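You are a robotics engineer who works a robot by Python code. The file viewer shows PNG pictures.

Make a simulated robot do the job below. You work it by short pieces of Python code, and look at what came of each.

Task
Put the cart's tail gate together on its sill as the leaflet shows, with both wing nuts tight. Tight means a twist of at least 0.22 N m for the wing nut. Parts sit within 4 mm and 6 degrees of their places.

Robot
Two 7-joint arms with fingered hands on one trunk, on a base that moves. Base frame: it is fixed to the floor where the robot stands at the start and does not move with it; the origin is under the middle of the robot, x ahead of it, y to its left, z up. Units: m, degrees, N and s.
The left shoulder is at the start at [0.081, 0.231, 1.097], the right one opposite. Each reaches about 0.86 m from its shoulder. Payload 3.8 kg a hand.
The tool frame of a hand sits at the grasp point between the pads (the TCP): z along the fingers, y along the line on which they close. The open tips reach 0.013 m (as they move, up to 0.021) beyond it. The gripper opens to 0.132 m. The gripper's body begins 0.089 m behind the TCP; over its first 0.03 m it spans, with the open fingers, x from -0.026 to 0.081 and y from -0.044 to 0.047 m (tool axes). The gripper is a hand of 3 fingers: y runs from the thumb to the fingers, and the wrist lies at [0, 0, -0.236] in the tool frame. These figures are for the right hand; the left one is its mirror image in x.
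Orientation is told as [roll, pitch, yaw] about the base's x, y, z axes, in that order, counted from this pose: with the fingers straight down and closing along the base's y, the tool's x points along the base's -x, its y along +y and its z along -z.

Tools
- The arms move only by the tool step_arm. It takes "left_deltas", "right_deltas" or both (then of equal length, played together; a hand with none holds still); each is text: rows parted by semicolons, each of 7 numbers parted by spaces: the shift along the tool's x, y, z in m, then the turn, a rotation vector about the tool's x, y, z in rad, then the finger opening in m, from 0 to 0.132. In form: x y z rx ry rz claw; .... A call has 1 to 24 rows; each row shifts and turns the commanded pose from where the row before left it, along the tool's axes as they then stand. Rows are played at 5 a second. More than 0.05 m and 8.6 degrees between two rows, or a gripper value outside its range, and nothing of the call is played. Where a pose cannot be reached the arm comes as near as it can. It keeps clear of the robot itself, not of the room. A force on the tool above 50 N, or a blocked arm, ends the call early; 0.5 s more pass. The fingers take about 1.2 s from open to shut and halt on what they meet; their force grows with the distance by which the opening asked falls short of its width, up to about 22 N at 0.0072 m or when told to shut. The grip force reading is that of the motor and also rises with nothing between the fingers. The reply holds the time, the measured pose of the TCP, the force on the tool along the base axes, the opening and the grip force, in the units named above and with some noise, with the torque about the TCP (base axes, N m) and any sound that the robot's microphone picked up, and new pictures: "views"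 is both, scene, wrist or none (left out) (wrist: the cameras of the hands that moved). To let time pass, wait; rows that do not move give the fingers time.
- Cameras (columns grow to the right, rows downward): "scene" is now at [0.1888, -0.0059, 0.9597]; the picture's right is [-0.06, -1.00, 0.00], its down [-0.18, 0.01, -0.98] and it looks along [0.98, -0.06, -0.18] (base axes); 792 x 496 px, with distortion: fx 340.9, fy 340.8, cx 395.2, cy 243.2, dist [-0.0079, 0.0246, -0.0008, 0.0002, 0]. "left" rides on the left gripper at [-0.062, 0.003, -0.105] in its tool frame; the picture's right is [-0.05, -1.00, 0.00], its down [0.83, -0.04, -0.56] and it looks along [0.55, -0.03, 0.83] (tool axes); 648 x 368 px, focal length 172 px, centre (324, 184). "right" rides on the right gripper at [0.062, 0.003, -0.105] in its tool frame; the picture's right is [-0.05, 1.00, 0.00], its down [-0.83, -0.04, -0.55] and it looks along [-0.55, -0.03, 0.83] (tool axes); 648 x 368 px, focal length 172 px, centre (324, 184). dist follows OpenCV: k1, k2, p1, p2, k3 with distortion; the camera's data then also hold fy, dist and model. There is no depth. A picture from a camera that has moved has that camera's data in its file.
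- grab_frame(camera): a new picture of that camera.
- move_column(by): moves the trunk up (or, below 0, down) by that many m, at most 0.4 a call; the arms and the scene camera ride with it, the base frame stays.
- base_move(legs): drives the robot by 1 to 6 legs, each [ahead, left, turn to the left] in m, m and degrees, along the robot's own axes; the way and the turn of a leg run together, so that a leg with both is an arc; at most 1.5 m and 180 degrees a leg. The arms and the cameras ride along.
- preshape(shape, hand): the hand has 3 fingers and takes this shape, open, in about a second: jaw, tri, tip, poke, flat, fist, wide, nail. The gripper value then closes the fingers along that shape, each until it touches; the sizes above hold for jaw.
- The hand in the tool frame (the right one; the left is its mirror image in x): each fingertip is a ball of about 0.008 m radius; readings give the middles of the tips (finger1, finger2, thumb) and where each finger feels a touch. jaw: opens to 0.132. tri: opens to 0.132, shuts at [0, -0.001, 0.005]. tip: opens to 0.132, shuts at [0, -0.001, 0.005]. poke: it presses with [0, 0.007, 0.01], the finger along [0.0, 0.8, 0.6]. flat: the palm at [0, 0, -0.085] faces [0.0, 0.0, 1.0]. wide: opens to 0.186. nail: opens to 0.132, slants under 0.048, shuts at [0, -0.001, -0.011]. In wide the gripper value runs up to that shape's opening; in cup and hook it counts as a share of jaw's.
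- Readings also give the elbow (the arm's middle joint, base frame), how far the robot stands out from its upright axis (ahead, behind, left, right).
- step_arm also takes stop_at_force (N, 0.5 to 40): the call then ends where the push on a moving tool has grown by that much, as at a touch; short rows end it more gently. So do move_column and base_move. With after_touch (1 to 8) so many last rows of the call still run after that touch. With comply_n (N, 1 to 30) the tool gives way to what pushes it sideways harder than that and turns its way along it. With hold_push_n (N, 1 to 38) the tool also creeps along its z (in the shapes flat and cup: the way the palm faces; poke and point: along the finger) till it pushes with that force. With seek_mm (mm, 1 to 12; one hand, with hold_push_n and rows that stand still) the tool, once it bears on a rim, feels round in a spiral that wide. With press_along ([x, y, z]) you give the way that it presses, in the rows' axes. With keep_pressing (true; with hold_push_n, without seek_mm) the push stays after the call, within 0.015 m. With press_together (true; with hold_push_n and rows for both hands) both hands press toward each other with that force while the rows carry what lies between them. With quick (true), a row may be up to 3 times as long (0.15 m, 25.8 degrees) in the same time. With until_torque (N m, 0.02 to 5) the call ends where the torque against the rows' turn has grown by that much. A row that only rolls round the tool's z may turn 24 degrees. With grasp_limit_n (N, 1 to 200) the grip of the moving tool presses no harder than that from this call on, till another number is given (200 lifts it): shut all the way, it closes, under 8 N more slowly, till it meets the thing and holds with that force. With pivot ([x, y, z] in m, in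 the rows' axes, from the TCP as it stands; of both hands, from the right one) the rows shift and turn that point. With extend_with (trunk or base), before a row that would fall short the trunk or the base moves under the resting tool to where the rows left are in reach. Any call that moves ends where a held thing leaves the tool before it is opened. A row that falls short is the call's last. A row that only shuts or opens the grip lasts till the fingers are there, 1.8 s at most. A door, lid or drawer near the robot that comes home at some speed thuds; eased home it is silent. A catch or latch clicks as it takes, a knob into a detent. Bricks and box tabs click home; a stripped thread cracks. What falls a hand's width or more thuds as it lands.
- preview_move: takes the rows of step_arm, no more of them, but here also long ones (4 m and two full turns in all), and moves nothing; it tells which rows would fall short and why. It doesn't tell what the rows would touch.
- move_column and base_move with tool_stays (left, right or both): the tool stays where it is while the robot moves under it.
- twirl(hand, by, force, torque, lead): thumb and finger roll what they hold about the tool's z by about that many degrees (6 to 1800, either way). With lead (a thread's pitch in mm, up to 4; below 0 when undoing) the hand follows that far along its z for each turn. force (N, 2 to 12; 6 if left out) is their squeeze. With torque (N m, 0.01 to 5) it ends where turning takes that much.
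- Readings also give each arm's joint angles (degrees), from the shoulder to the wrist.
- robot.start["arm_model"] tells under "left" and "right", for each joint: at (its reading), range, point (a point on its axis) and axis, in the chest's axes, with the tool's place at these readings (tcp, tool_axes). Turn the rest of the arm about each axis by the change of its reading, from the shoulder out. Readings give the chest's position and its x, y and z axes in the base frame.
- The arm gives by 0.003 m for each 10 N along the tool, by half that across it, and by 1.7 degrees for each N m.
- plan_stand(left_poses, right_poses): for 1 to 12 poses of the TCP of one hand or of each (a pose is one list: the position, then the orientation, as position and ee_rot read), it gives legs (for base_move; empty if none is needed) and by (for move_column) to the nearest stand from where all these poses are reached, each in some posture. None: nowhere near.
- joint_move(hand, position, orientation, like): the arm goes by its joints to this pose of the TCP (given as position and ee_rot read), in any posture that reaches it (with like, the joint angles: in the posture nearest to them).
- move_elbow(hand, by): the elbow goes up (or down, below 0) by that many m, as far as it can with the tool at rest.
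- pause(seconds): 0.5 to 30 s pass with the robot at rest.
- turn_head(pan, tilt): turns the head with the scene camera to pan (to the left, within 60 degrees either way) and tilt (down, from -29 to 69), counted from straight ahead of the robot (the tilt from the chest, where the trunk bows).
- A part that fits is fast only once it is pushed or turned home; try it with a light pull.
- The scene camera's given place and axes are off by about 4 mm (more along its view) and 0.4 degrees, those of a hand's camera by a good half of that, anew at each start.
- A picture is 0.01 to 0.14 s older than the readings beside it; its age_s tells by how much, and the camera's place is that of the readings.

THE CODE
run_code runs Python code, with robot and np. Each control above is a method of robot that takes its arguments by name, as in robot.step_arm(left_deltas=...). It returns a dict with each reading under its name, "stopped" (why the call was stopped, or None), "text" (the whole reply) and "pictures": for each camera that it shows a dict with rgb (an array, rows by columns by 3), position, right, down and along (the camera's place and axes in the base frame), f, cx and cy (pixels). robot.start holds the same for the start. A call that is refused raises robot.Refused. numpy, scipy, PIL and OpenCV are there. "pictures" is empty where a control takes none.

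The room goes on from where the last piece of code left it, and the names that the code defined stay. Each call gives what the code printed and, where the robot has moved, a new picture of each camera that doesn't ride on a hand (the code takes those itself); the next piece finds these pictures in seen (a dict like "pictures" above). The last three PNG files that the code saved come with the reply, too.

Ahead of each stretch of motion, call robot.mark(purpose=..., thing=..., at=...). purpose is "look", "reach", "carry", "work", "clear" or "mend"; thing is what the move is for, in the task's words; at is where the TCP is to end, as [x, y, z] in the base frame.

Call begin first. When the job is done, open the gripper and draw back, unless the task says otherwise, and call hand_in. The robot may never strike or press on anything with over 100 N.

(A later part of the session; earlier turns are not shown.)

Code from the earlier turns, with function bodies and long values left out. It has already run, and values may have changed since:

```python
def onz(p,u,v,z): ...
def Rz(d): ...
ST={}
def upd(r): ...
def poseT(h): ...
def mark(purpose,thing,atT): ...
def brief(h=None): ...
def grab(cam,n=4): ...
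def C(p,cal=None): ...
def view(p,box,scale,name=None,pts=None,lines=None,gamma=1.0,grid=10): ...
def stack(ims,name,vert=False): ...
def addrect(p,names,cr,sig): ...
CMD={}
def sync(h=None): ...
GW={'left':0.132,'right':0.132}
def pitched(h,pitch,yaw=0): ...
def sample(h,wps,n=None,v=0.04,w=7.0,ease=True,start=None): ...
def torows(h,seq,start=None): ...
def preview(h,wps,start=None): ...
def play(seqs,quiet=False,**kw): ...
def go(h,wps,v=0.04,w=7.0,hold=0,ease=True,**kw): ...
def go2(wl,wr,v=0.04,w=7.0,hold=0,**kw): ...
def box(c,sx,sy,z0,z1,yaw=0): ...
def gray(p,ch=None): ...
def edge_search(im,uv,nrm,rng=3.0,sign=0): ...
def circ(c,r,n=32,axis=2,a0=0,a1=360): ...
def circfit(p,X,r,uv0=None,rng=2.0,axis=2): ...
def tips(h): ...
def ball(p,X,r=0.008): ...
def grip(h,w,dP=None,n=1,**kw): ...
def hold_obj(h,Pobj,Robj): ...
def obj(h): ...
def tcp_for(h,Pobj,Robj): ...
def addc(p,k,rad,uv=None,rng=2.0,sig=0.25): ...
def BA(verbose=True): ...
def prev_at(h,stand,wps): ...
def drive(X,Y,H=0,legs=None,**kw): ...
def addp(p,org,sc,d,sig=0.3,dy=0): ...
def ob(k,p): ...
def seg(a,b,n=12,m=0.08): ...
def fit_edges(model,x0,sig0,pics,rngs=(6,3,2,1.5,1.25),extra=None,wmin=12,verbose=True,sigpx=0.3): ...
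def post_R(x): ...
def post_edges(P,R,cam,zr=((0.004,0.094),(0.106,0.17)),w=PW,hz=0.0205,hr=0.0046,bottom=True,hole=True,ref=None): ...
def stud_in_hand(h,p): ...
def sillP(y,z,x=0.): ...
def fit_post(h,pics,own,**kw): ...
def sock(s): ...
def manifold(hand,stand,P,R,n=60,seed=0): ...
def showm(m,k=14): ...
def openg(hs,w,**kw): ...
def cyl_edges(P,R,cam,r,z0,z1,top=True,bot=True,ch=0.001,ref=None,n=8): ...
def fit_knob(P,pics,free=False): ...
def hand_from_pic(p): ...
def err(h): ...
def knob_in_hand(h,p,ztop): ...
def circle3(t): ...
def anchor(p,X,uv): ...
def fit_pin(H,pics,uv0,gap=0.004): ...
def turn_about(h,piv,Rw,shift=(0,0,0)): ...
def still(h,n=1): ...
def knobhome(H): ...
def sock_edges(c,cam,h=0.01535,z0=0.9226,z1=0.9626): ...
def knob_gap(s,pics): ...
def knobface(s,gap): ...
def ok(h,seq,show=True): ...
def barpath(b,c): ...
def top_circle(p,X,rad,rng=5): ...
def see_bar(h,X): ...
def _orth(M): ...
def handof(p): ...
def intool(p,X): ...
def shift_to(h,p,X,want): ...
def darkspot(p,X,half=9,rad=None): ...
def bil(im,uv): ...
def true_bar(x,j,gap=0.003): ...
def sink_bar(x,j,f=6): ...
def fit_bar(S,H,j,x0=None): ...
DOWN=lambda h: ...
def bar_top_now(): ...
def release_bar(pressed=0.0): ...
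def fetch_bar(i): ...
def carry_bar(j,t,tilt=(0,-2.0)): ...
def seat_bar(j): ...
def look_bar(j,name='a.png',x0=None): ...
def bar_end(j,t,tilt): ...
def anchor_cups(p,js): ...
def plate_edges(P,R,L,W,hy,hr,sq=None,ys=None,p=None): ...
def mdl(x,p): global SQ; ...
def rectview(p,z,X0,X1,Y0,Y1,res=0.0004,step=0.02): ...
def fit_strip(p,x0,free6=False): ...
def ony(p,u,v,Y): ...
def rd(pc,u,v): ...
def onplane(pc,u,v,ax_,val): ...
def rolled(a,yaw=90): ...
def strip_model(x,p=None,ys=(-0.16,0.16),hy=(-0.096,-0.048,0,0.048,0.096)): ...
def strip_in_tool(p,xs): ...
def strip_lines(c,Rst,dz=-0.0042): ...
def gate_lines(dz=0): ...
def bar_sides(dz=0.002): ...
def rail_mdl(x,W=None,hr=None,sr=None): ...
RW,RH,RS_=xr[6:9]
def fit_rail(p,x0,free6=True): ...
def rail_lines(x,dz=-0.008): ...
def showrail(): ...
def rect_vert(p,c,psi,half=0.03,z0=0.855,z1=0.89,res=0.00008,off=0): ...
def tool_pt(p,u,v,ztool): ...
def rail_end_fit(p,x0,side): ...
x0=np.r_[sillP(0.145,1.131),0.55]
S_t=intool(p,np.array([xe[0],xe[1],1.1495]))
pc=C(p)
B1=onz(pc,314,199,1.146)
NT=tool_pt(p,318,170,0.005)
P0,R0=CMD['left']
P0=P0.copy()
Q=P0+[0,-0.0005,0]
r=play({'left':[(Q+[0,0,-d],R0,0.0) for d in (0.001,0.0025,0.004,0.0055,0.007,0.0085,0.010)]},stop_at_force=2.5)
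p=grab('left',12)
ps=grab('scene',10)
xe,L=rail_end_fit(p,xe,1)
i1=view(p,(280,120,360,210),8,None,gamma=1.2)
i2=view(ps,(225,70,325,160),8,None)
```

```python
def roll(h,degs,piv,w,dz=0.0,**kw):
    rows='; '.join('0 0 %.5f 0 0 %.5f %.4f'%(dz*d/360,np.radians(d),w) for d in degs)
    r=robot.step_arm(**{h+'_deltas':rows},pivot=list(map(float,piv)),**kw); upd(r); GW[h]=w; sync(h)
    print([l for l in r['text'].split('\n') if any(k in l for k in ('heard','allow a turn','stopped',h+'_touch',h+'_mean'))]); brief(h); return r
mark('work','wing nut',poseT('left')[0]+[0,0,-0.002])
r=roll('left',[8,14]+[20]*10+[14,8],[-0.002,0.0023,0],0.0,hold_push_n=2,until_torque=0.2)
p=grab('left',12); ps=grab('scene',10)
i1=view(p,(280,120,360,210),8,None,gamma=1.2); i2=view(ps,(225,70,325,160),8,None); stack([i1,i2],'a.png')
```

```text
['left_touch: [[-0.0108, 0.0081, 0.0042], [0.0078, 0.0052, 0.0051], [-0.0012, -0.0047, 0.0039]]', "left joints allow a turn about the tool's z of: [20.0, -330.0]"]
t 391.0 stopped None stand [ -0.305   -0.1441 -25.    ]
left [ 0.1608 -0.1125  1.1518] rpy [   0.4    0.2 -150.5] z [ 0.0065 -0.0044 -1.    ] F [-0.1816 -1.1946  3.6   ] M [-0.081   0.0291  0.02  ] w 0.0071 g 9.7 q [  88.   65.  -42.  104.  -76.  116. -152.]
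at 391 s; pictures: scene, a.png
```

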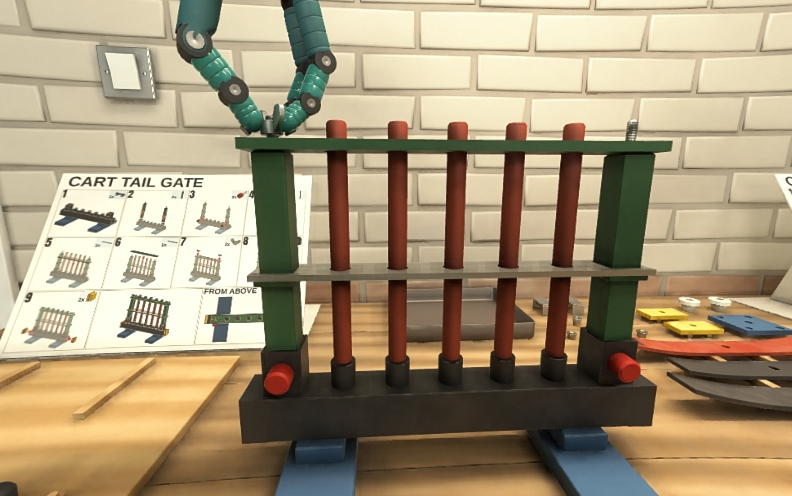

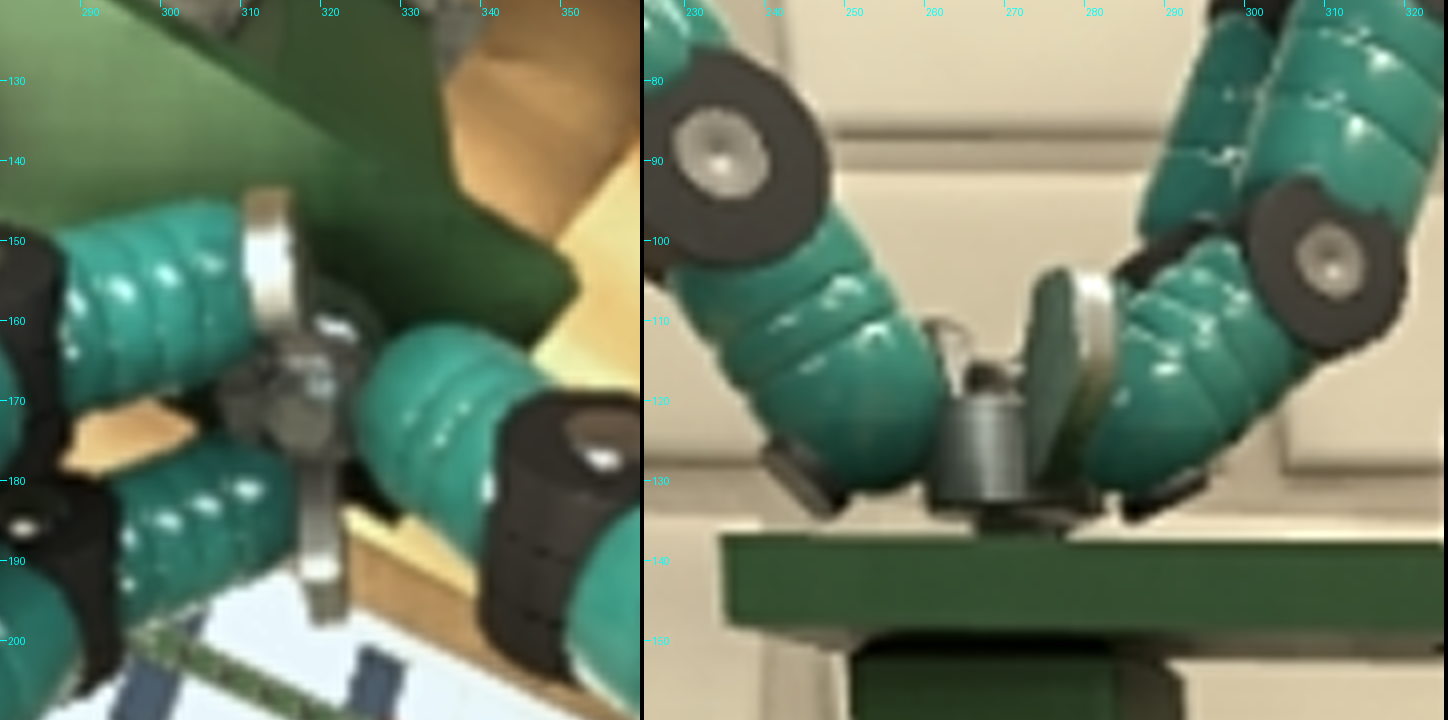

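```python
P0,R0=CMD['left']; P0=P0.copy()
STUD_L=np.array([0.1605,-0.116]); RC_=0.0198
def thumb_tcp(c,ang,R,z,w=0.05,rc=None):
    rc=rc or RC_
    T_=np.array([c[0]+rc*np.cos(np.radians(ang)),c[1]+rc*np.sin(np.radians(ang)),0]); q=T_-R@np.array([0,-(w/2+0.0085),0]); q[2]=z; return q
ZC=P0[2]+0.0030
up=P0+[0,0,0.024]
seq=[(P0,R0,0.019),(P0+[0,0,0.010],R0,0.019),(up,R0,0.02)]
n=7
for i in range(1,n+1): seq.append((up,Rz(150.5*i/n)@R0,0.02+0.03*min(1,i/5)))
Rc=Rz(150.5)@R0
S0_=thumb_tcp(STUD_L,115,Rc,ZC)
seq+=[((up+S0_)/2*[1,1,0]+[0,0,up[2]],Rc,0.05),(S0_+[0,0,0.018],Rc,0.05),(S0_+[0,0,0.010],Rc,0.05),(S0_+[0,0,0.003],Rc,0.05),(S0_,Rc,0.05)]
mark('work','wing nut',S0_)
r=play({'left':seq})
print(tips('left'))
p=grab('left',8); ps=grab('scene',8)
i1=view(p,(270,110,400,220),6,None,gamma=1.0); i2=view(ps,(205,70,335,160),7,None); stack([i1,i2],'a.png')
```

```text
left joints allow a turn about the tool's z of: [160.0, -190.0]
t 395.9 stopped None stand [ -0.305   -0.1441 -25.    ]
left [ 0.1521 -0.0662  1.1527] rpy [0.7 0.5 0.7] z [-0.0089  0.0121 -0.9999] F [-0.0418 -0.2197 -0.2   ] M [-0.022   0.0042  0.01  ] w 0.0501 g 0.0 q [114.  82. -82. 109. -63.  98. -12.]
   err mm [-0.0638 -1.6396 -2.1   ] deg [0.2982 0.3018 0.6982]
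[[ 0.1635 -0.033   1.149 ]
 [ 0.1393 -0.0333  1.1478]
 [ 0.153  -0.0995  1.1483]]
at 396 s; pictures: scene, a.png
```

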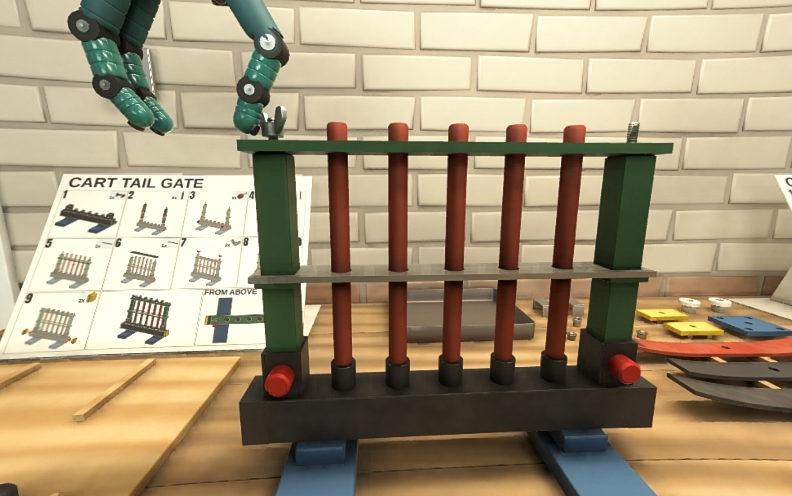

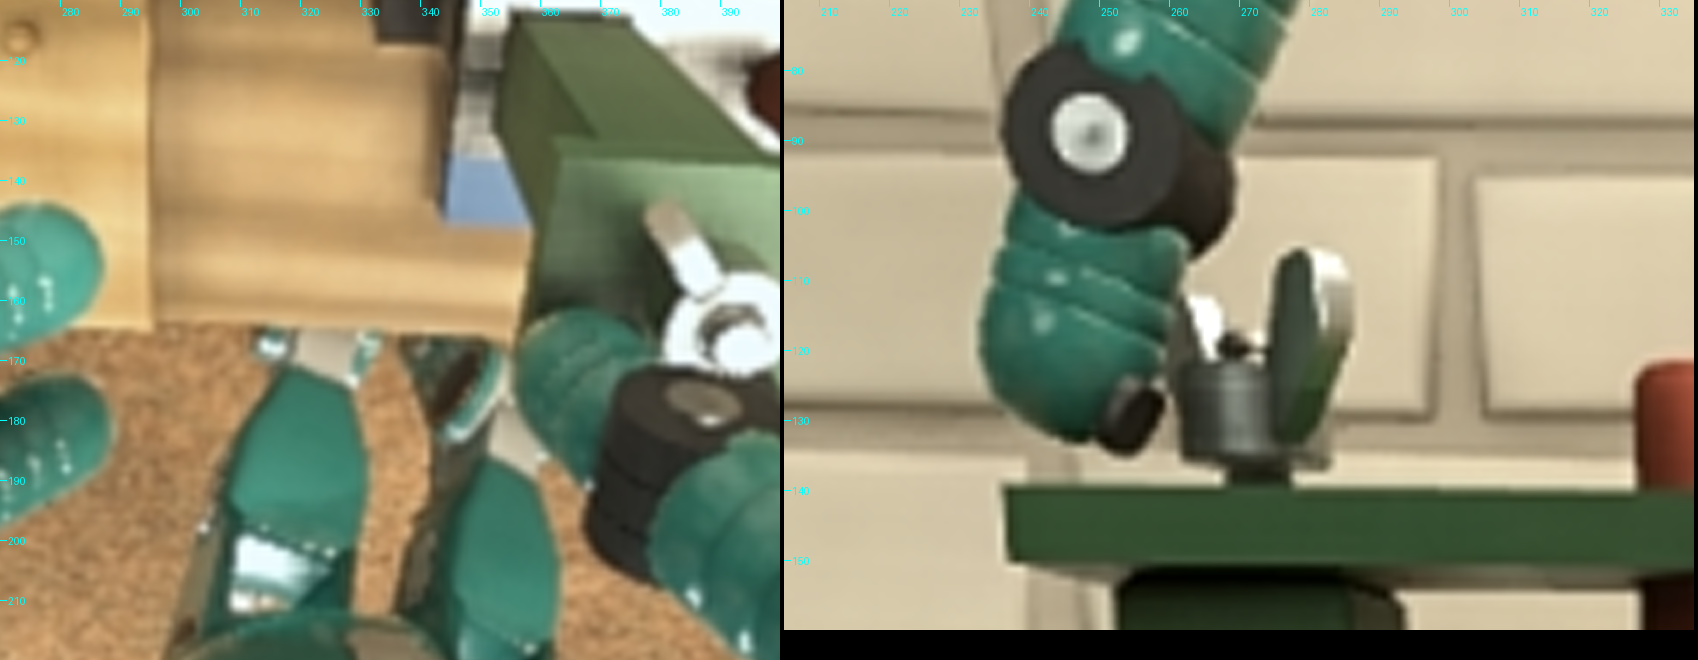

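```python
def circle(c,a0,total,z,R,step=30,**kw):
    n=int(round(total/step)); seq=[(thumb_tcp(c,a0-step*(i+1),R,z,rc=RC_*1.02),R,0.05) for i in range(n)]
    return play({'left':seq},**kw)
def thumb_ang(c):
    t=tips('left')[2]; return np.degrees(np.arctan2(t[1]-c[1],t[0]-c[0])), np.hypot(t[0]-c[0],t[1]-c[1])
P0,R0=CMD['left']; sync('left'); Rc=CMD['left'][1]
CMD['left']=(CMD['left'][0]+[0,0.0004,0.0005],Rc)
r=circle(STUD_L,115,720,1.1538,Rc,stop_at_force=6)
print(thumb_ang(STUD_L),ST['left_touch'])
p=grab('left',8); ps=grab('scene',8)
i1=view(p,(270,110,420,220),6,None,gamma=1.0); i2=view(ps,(205,70,335,160),7,None); stack([i1,i2],'a.png')
```

```text
left_touch: [-, -, [0.0056, -0.0454, -0.0021]] | left joints allow a turn about the tool's z of: [160.0, -190.0] | stopped in row 18 (left hand): the force on the tool changed by as much as was asked; the commanded pose now lies on the row's line, as far along as the tool got
t 403.7 stopped stopped in row 18 (left hand): the force on the tool changed by as much as was asked; the commanded pose now lies on the row's line, as far along as the tool got stand [ -0.305   -0.1441 -25.    ]
left [ 0.1797 -0.086   1.1551] rpy [0.9 0.4 0.7] z [-0.0072  0.0156 -0.9999] F [1.0748 1.3434 0.    ] M [ 0.0027 -0.0096  0.01  ] w 0.0525 g 0.0 q [114.  78. -82. 102. -64.  99. -14.]
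   err mm [0. 0. 0.] deg [0. 0. 0.]
(np.float64(-20.42316063324076), np.float64(0.021059453317702752)) [None, None, [0.0056, -0.0454, -0.0021]]
at 404 s; pictures: scene, a.png
```

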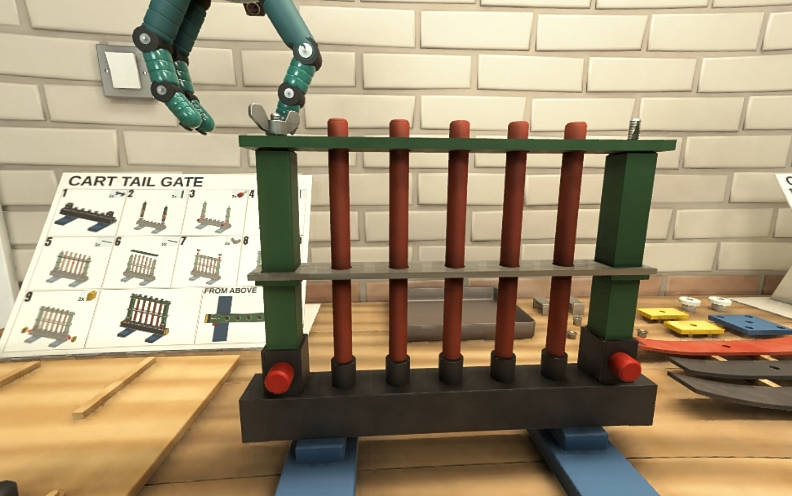

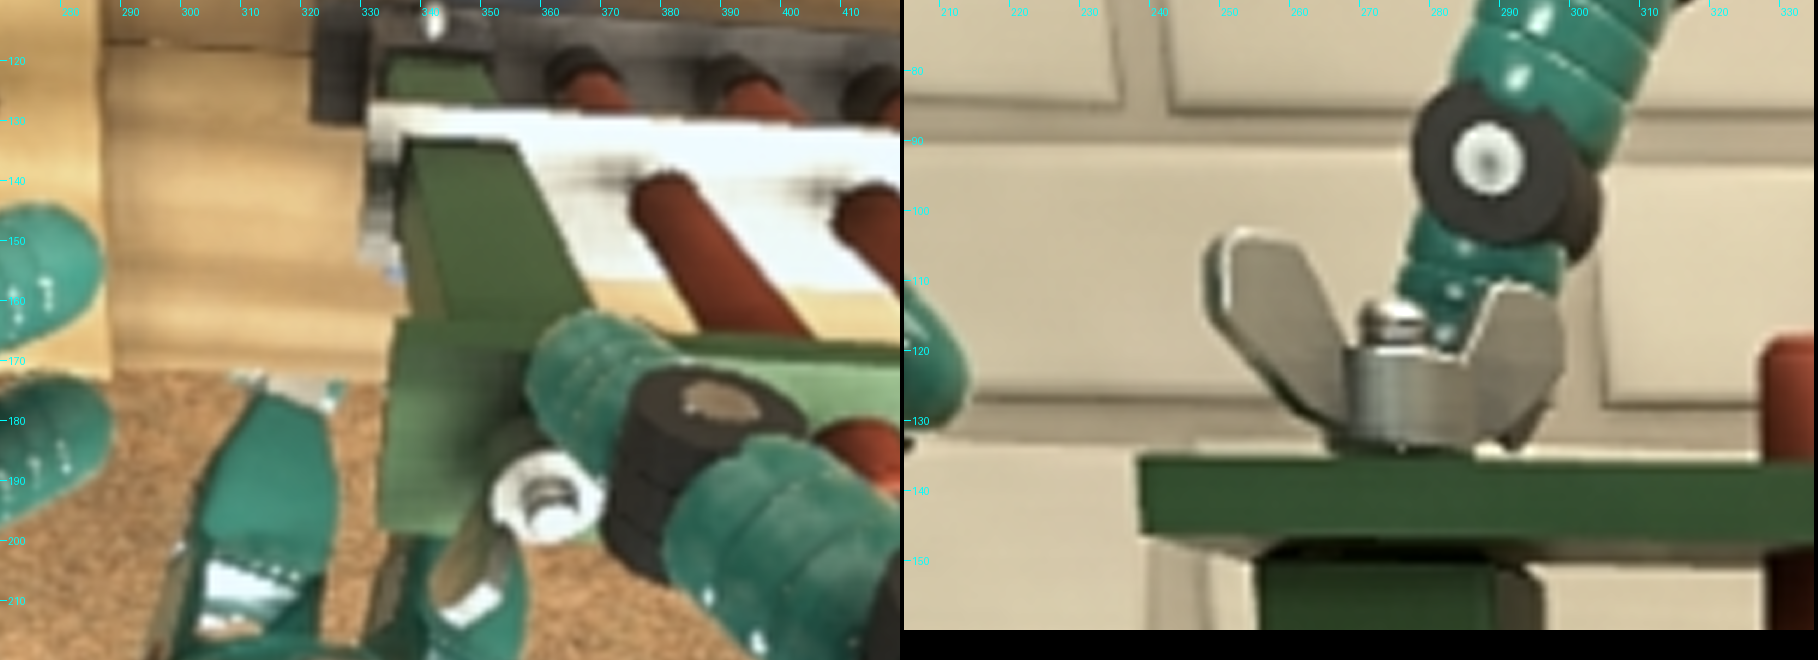

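```python
ps=grab('scene',20); pcs=C(ps)
c=np.r_[STUD_L+[0,-0.002],0]
L=[circ([c[0],c[1],z],0.0078) for z in (1.1308,)]+[np.array([sillP(0.166,1.1308,-0.017),sillP(0.10,1.1308,-0.017)])]
i1=view(ps,(245,100,305,150),16,None); i2=view(ps,(245,100,305,150),16,None,lines=L,gamma=0.6); stack([i1,i2],'a.png')
```

```text
at 404 s; pictures: a.png
```

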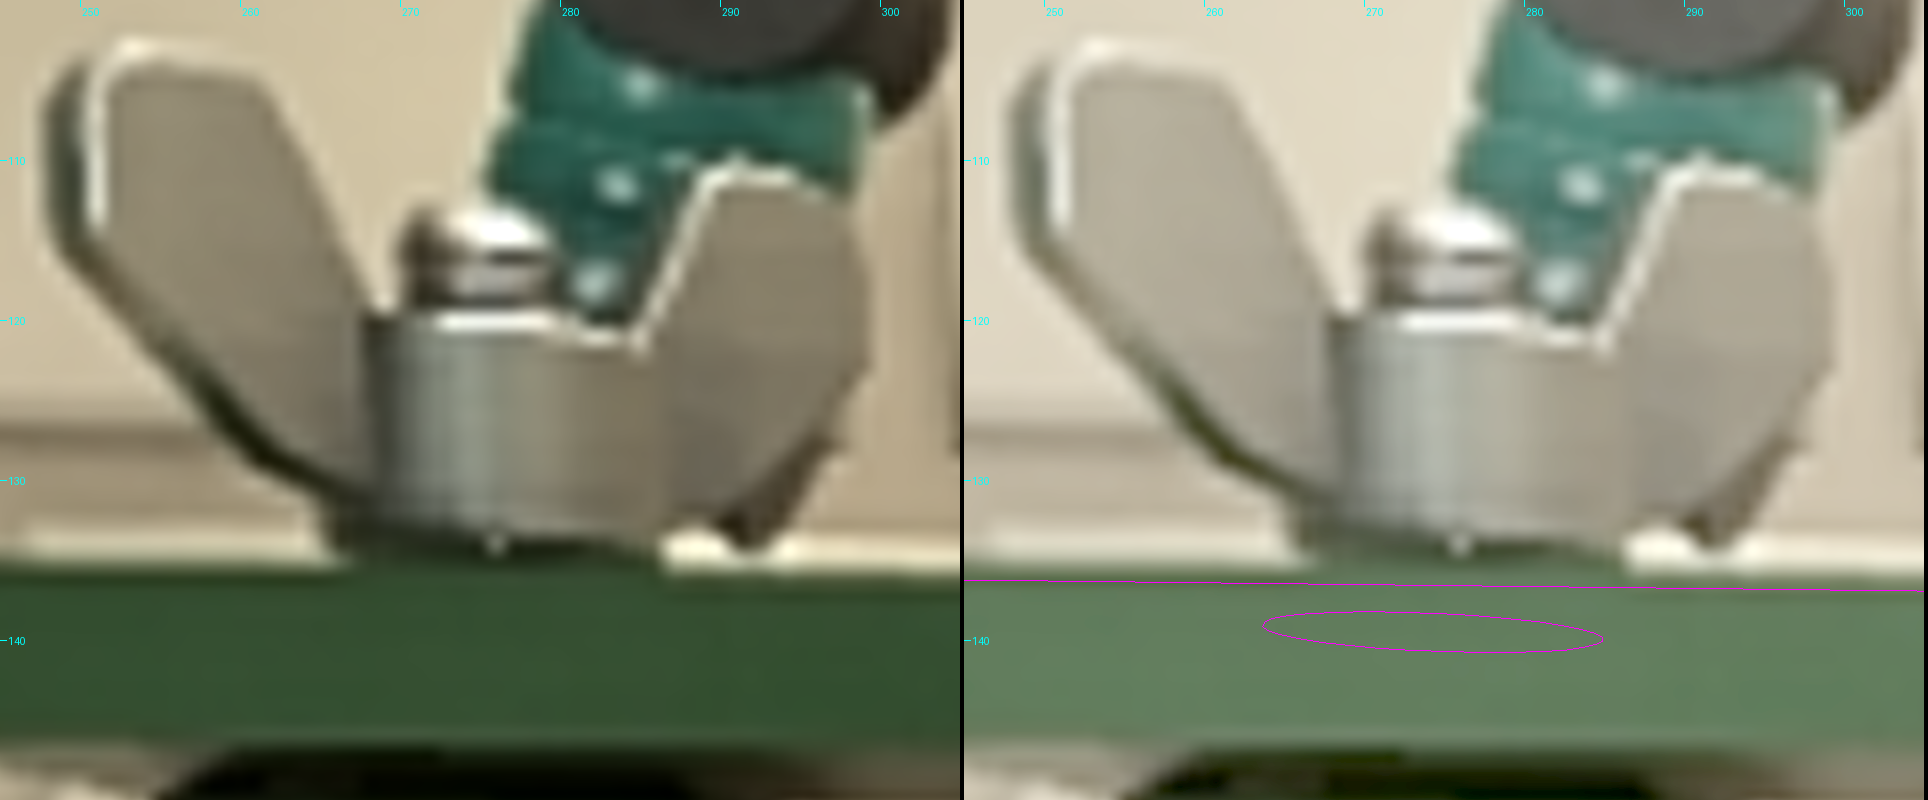

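```python
a0,_=thumb_ang(STUD_L)
n=12; seq=[(thumb_tcp(STUD_L,a0-30*(i+1),Rc,1.1545,rc=0.0195),Rc,0.05) for i in range(n)]
r=play({'left':seq+[seq[-1]]*2},stop_at_force=9)
print(thumb_ang(STUD_L),ST['left_touch'])
p=grab('left',8); ps=grab('scene',16)
i1=view(p,(270,110,420,220),6,None,gamma=1.0); i2=view(ps,(235,95,315,150),12,None); stack([i1,i2],'a.png')
```

```text
left_mean force: [1.83, 3.39, 1.13] | left_touch: [-, -, [0.0067, -0.0456, -0.0026]] | right_mean force: [-0.17, 0.2, 0.02] | left joints allow a turn about the tool's z of: [160.0, -190.0]
t 409.6 stopped None stand [ -0.305   -0.1441 -25.    ]
left [ 0.1793 -0.0883  1.1522] rpy [0.9 0.4 0.8] z [-0.0072  0.0156 -0.9999] F [0.4721 2.0043 0.6   ] M [-0.0356  0.0523  0.05  ] w 0.0537 g 0.1 q [114.  77. -82. 102. -64.  98. -14.]
   err mm [ 0.9519  0.9983 -2.3   ] deg [ 0.2013 -0.0974  0.0984]
(np.float64(-27.793063276988203), np.float64(0.02171365496649702)) [None, None, [0.0067, -0.0456, -0.0026]]
at 410 s; pictures: scene, a.png
```

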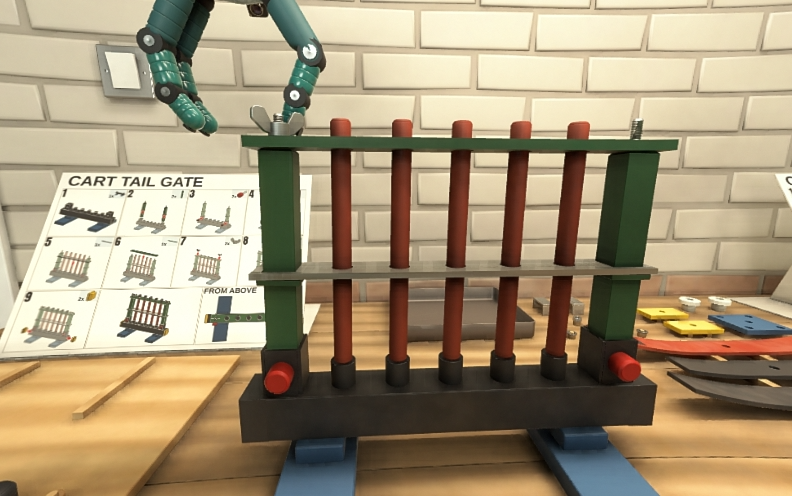

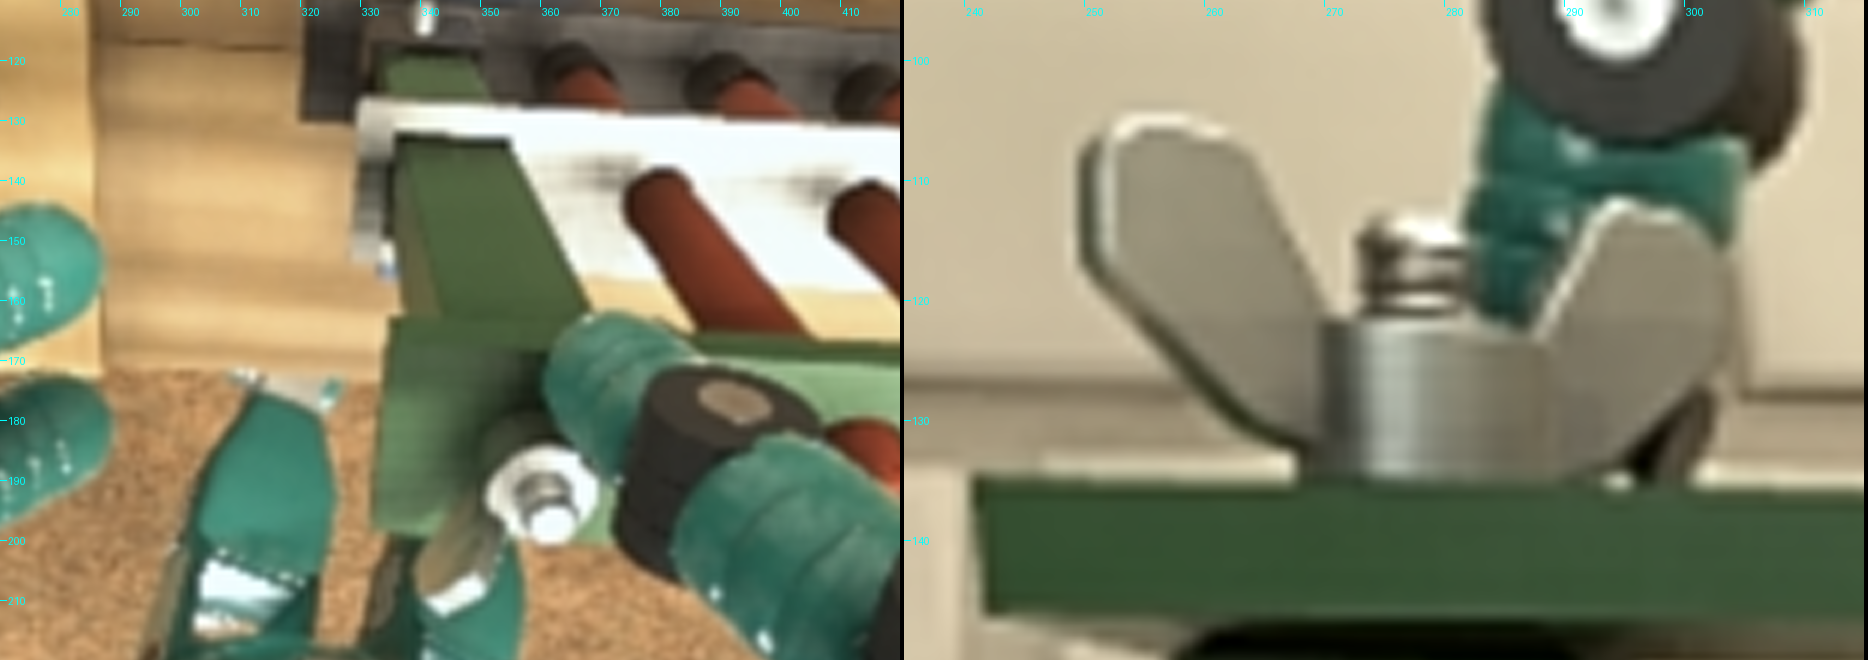

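```python
a0=-20
r=play({'left':[(thumb_tcp(STUD_L,a0+12,Rc,1.155,rc=0.0195),Rc,0.05)]},quiet=True)
print(ST['left_ft_force'])
angs=[a0-d for d in (0,30,60,90,120,150,180,205,225,245,260,275,290)]
seq=[(thumb_tcp(STUD_L,a,Rc,1.155,rc=0.0195),Rc,0.05) for a in angs]
r=play({'left':seq+[seq[-1]]*2},stop_at_force=8.5)
print(thumb_ang(STUD_L),ST['left_touch'])
p=grab('left',8); ps=grab('scene',16)
i1=view(p,(270,110,420,220),6,None,gamma=1.0); i2=view(ps,(235,95,315,150),12,None); stack([i1,i2],'a.png')
```

```text
left joints allow a turn about the tool's z of: [160.0, -190.0]
[-0.3, 0.9, 0.4]
left_mean force: [-2.03, 1.64, 0.32] | left_touch: [-, -, [-0.0046, -0.042, 0.0005]] | right_mean force: [-0.11, 0.5, -0.03] | left joints allow a turn about the tool's z of: [160.0, -190.0]
t 415.9 stopped None stand [ -0.3049  -0.1441 -25.    ]
left [ 0.1712 -0.0651  1.1545] rpy [1.  0.6 0.6] z [-0.0107  0.0173 -0.9998] F [-2.7849  1.3944  0.9   ] M [-0.0701 -0.0094 -0.06  ] w 0.0495 g 0.0 q [113.  81. -80. 105. -64. 100. -14.]
   err mm [-1.4224  2.4219 -0.5   ] deg [ 0.2988  0.1034 -0.1029]
(np.float64(59.86447374340713), np.float64(0.020509559614899517)) [None, None, [-0.0046, -0.042, 0.0005]]
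at 416 s; pictures: scene, a.png
```

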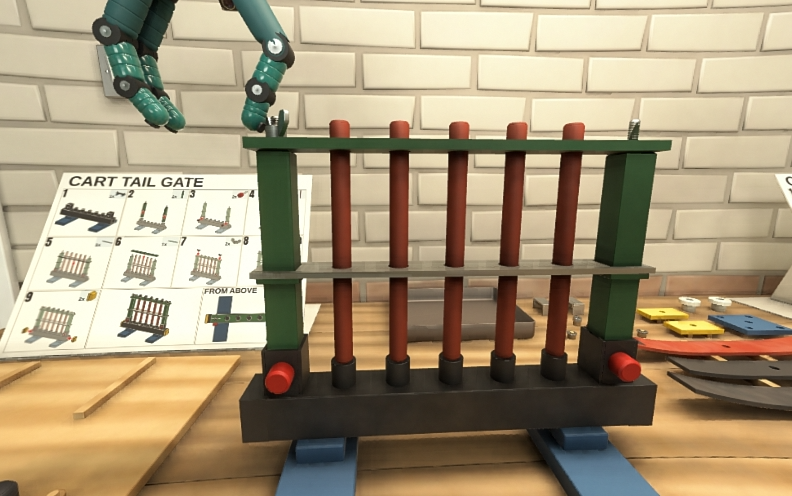

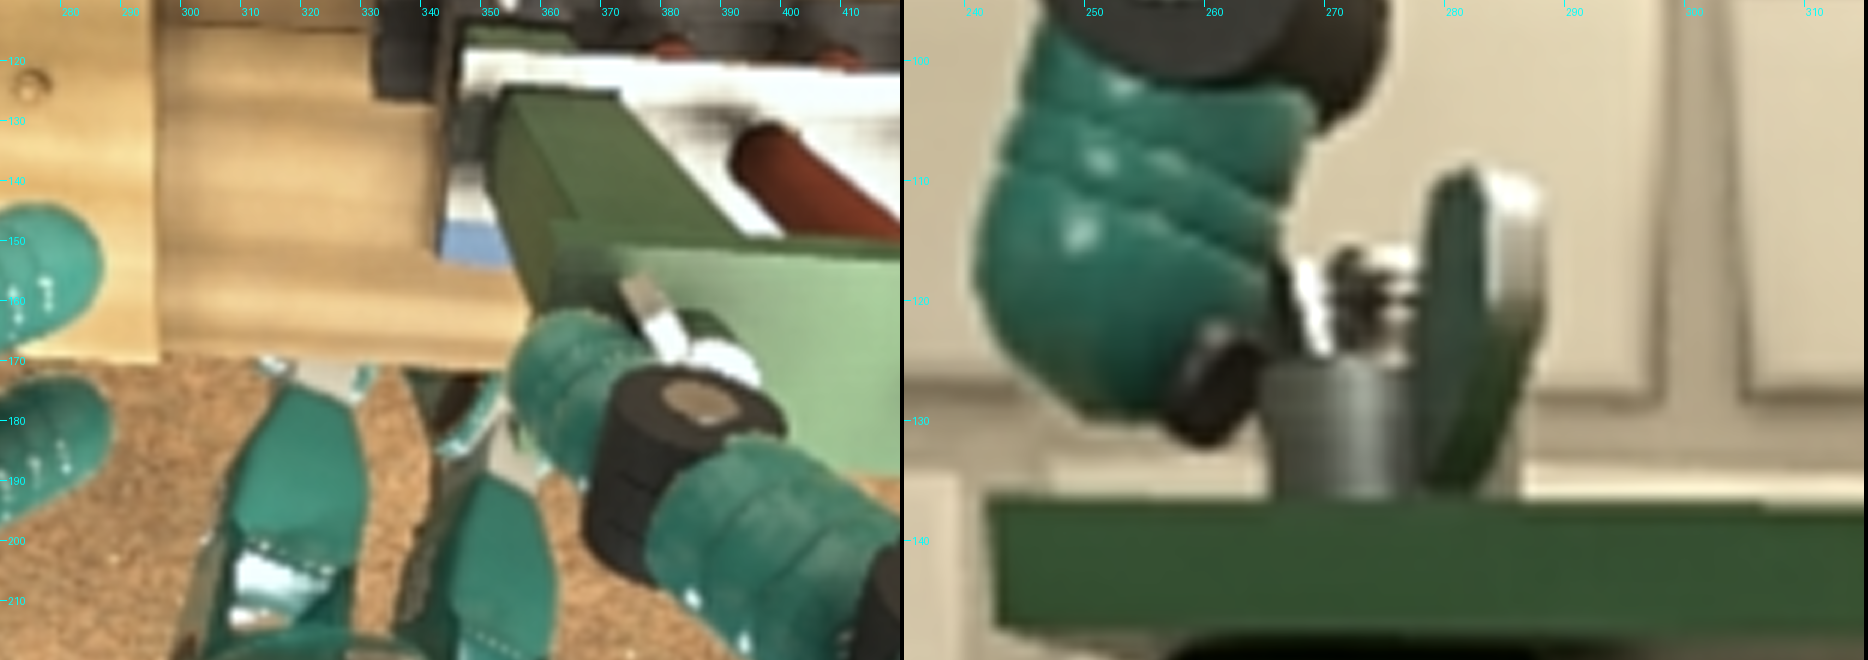

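```python
P0,R0=CMD['left']; P0=P0.copy()
Rp_=pitched('left',0,31)
Gp=np.r_[STUD_L,0]-Rp_@np.array([-0.001,0.0025,0]); Gp[2]=1.176
b=thumb_tcp(STUD_L,66,Rc,1.160,rc=0.0205)
wl=[(b,Rc,0.05),(b+[0,-0.004,0.018],Rz(5)@Rc,0.046),(Gp+[0,0,0.002],Rp_,0.018),(Gp,Rp_,0.018)]
mark('work','wing nut',np.r_[Gp[:2],1.149])
r=go('left',wl,v=0.02,hold=2)
p=grab('left',10); ps=grab('scene',10)
i1=view(p,(280,115,360,205),8,None,gamma=1.1); i2=view(ps,(225,70,325,160),8,None); stack([i1,i2],'a.png')
```

```text
left_mean force: [0.13, 0.2, 0.07] | right_mean force: [0.03, 0.21, -0.13] | left joints allow a turn about the tool's z of: [200.0, -160.0]
t 418.0 stopped None stand [ -0.305   -0.1441 -25.    ]
left [ 0.1595 -0.1166  1.1754] rpy [ 0.   0.1 31.1] z [-0.0015 -0.0009 -1.    ] F [-0.0835 -0.4393  1.1   ] M [-0.0067  0.0605  0.01  ] w 0.0185 g 0.0 q [118.  73. -82. 101. -62.  98.  20.]
   err mm [-1.4617  2.0733 -0.6   ] deg [-0.0516  0.0857  0.1   ]
at 418 s; pictures: scene, a.png
```

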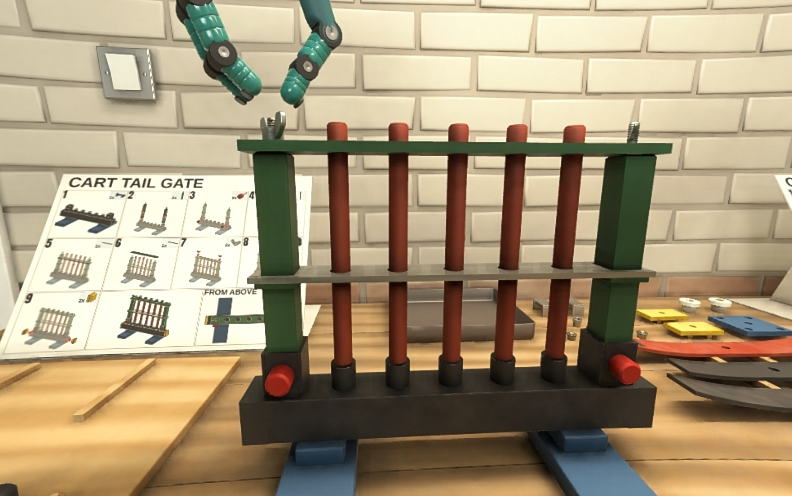

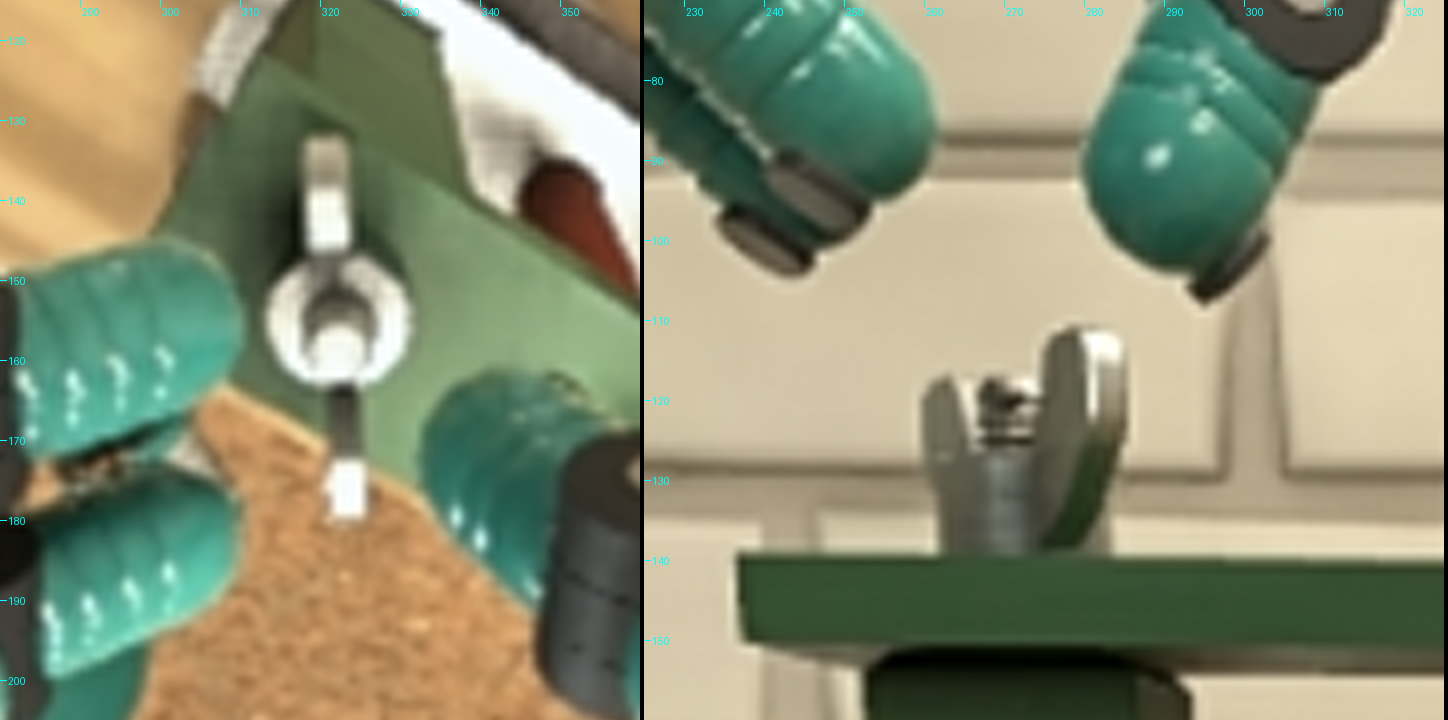

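```python
pc=C(p); A=onz(pc,322.3,155,1.1418); e=intool(p,A); print(A,e)
sync('left'); P0,R0=CMD['left']; P0=P0.copy()
d=R0@np.array([e[0]+0.001,e[1]-0.0025,0])*0.85; dz=e[2]-0.0045; print(d,dz)
seq=[(P0+d*a+[0,0,-dz*b],R0,0.018) for a,b in [(0.7,0.1),(1,0.3),(1,0.5),(1,0.7),(1,0.87),(1,0.96)]]
ST['left_touch']=None
r=play({'left':seq},stop_at_force=3)
if not r['stopped']:
    P0,R0=CMD['left']
    r=play({'left':[(P0,R0,0.0)]*4},grasp_limit_n=200)
print(ST['left_touch'],ST['left_fingertips'])
p=grab('left',10); ps=grab('scene',10)
i1=view(p,(280,125,360,215),8,None,gamma=1.1); i2=view(ps,(225,70,325,160),8,None); stack([i1,i2],'a.png')
```

```text
[ 0.1607 -0.1179  1.1418] [-0.0014 -0.0006  0.0335]
[ 0.0016 -0.0021 -0.    ] 0.029019088282964987
left joints allow a turn about the tool's z of: [200.0, -160.0]
t 419.6 stopped None stand [ -0.305   -0.1441 -25.    ]
left [ 0.1614 -0.1191  1.1492] rpy [ 0.   0.1 31. ] z [-0.0015 -0.0009 -1.    ] F [-0.2451  0.866   0.6   ] M [ 0.0027 -0.0096  0.01  ] w 0.0176 g 0.1 q [115.  73. -83. 104. -64.  95.  21.]
   err mm [ 0.3469 -0.4517  1.6589] deg [ 0.   0.  -0.1]
left_mean force: [-0.43, -0.42, 0.34] | left_touch: [[-0.0118, 0.0069, 0.0043], [0.0101, 0.0048, 0.0037], [-0.0018, -0.004, 0.0042]] | right_mean force: [0.27, 0.1, -0.17] | left joints allow a turn about the tool's z of: [200.0, -160.0]
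t 421.1 stopped None stand [ -0.305   -0.1441 -25.    ]
left [ 0.1616 -0.1208  1.1489] rpy [-0.1  0.1 31. ] z [-0.0006 -0.0024 -1.    ] F [-0.2487 -0.59    1.3   ] M [-0.0427 -0.0329 -0.05  ] w 0.0078 g 22.0 q [115.  73. -83. 104. -64.  95.  21.]
   err mm [ 0.4939 -2.0729  1.3589] deg [-0.0857 -0.0516 -0.0998]
[[-0.0118, 0.0069, 0.0043], [0.0101, 0.0048, 0.0037], [-0.0018, -0.004, 0.0042]] [[-0.0119, 0.0127, 0.0047], [0.0122, 0.0093, 0.0042], [0.0002, -0.0101, 0.003]]
at 421 s; pictures: scene, a.png
```

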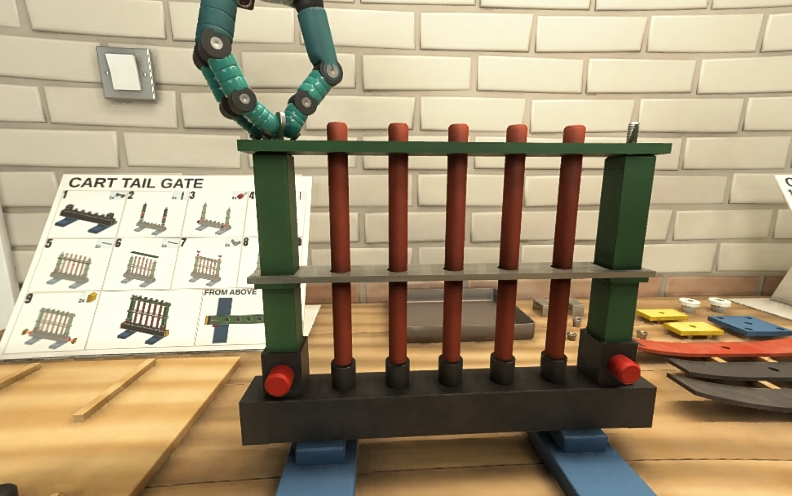

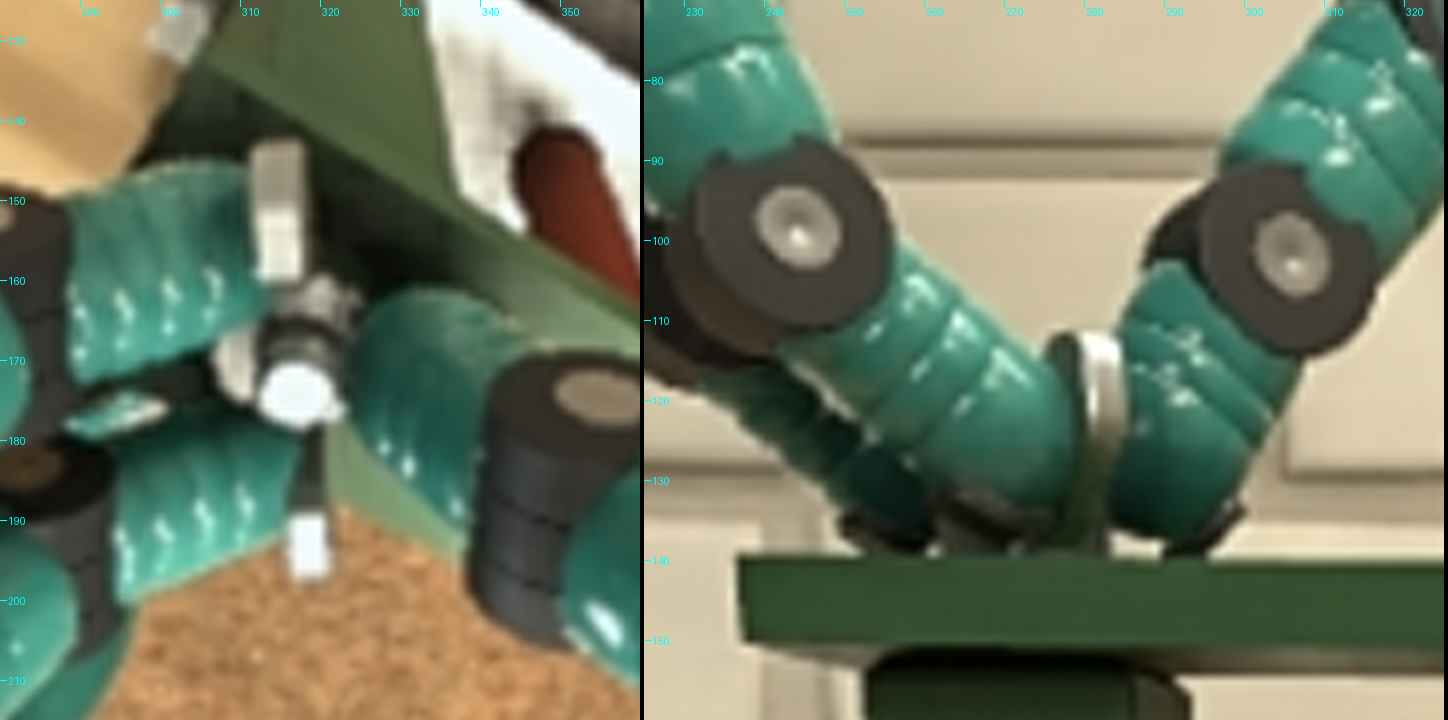

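```python
r=roll('left',[5]*24,[-0.002,0.003,0],0.0,until_torque=0.30)
print(ST['left_fingertips'])
p=grab('left',10); ps=grab('scene',10)
i1=view(p,(280,125,360,215),8,None,gamma=1.1); i2=view(ps,(225,70,325,160),8,None); stack([i1,i2],'a.png')
```

```text
['left_touch: [[-0.0111, 0.0052, 0.0037], [0.0116, 0.0003, 0.0036], [-0.0006, -0.0053, 0.0061]]', "left joints allow a turn about the tool's z of: [80.0, -280.0]"]
t 426.3 stopped None stand [ -0.305   -0.1441 -25.    ]
left [ 0.1585 -0.1151  1.1532] rpy [ -0.2  -0.4 -89.1] z [-0.0034 -0.007  -1.    ] F [ 2.0006 -1.9281  8.7   ] M [0.0223 0.1414 0.09  ] w 0.0049 g 22.1 q [106.  73. -70. 104. -66. 101. -96.]
[[-0.0116, 0.0097, 0.0035], [0.012, 0.0065, 0.0045], [0.0004, -0.0061, 0.0027]]
at 426 s; pictures: scene, a.png
```

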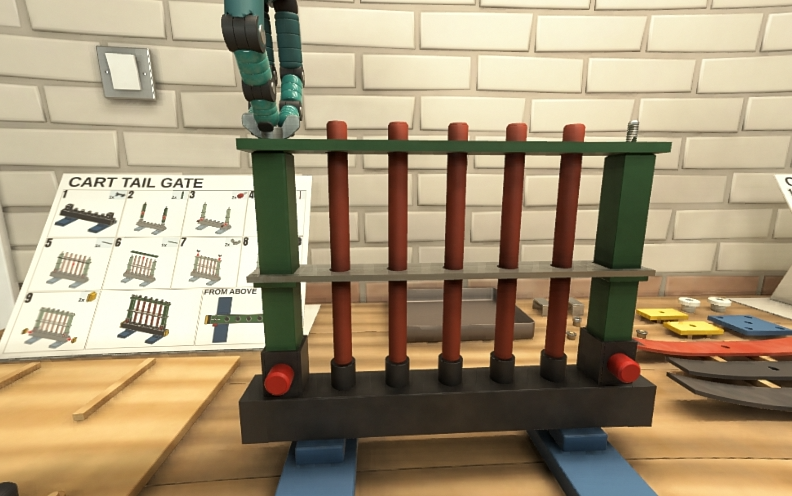

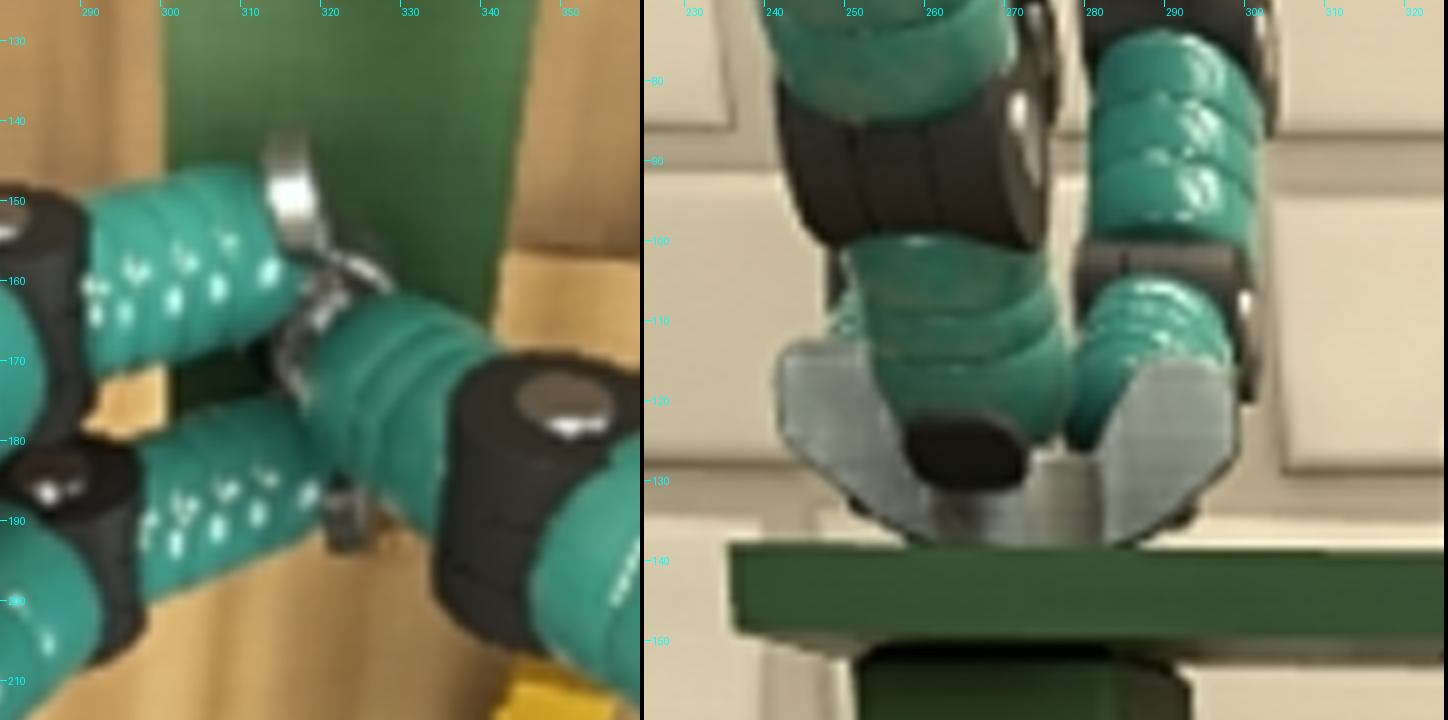

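```python
P0,R0=CMD['left']; P0=P0.copy()
up=P0+[0,0,0.026]
seq=[(P0+[0,0,0.001],R0,0.020),(P0+[0,0,0.012],R0,0.020),(up,R0,0.020)]
n=8
for i in range(1,n+1): seq.append((up,Rz(175*i/n)@R0,0.017))
Rf=Rz(175)@R0
Gf=np.array([0.1607,-0.1172,0])-Rf@np.array([-0.006,0,0]); Gf[2]=up[2]
seq+=[((up+Gf)/2,Rf,0.017),(Gf,Rf,0.017),(Gf,Rf,0.017),(Gf,Rf,0.017)]
r=play({'left':seq})
p=grab('left',10); ps=grab('scene',10)
i1=view(p,(280,115,360,205),8,None,gamma=1.1); i2=view(ps,(225,70,325,160),8,None); stack([i1,i2],'a.png')
```

```text
left_mean force: [0.11, 0.34, -0.16] | right_mean force: [-0.18, -0.06, -0.29] | left joints allow a turn about the tool's z of: [250.0, -100.0]
t 429.3 stopped None stand [ -0.305   -0.1441 -25.    ]
left [ 0.1607 -0.1211  1.1757] rpy [-0.5 -0.7 86.2] z [ 0.0095  0.0116 -0.9999] F [0.6191 0.383  1.2   ] M [ 0.0536 -0.0056  0.02  ] w 0.0172 g 0.1 q [123.  72. -90. 101. -60.  95.  74.]
   err mm [ 0.3812  2.0502 -3.5   ] deg [ 0.2786 -0.3199  0.2971]
at 429 s; pictures: scene, a.png
```

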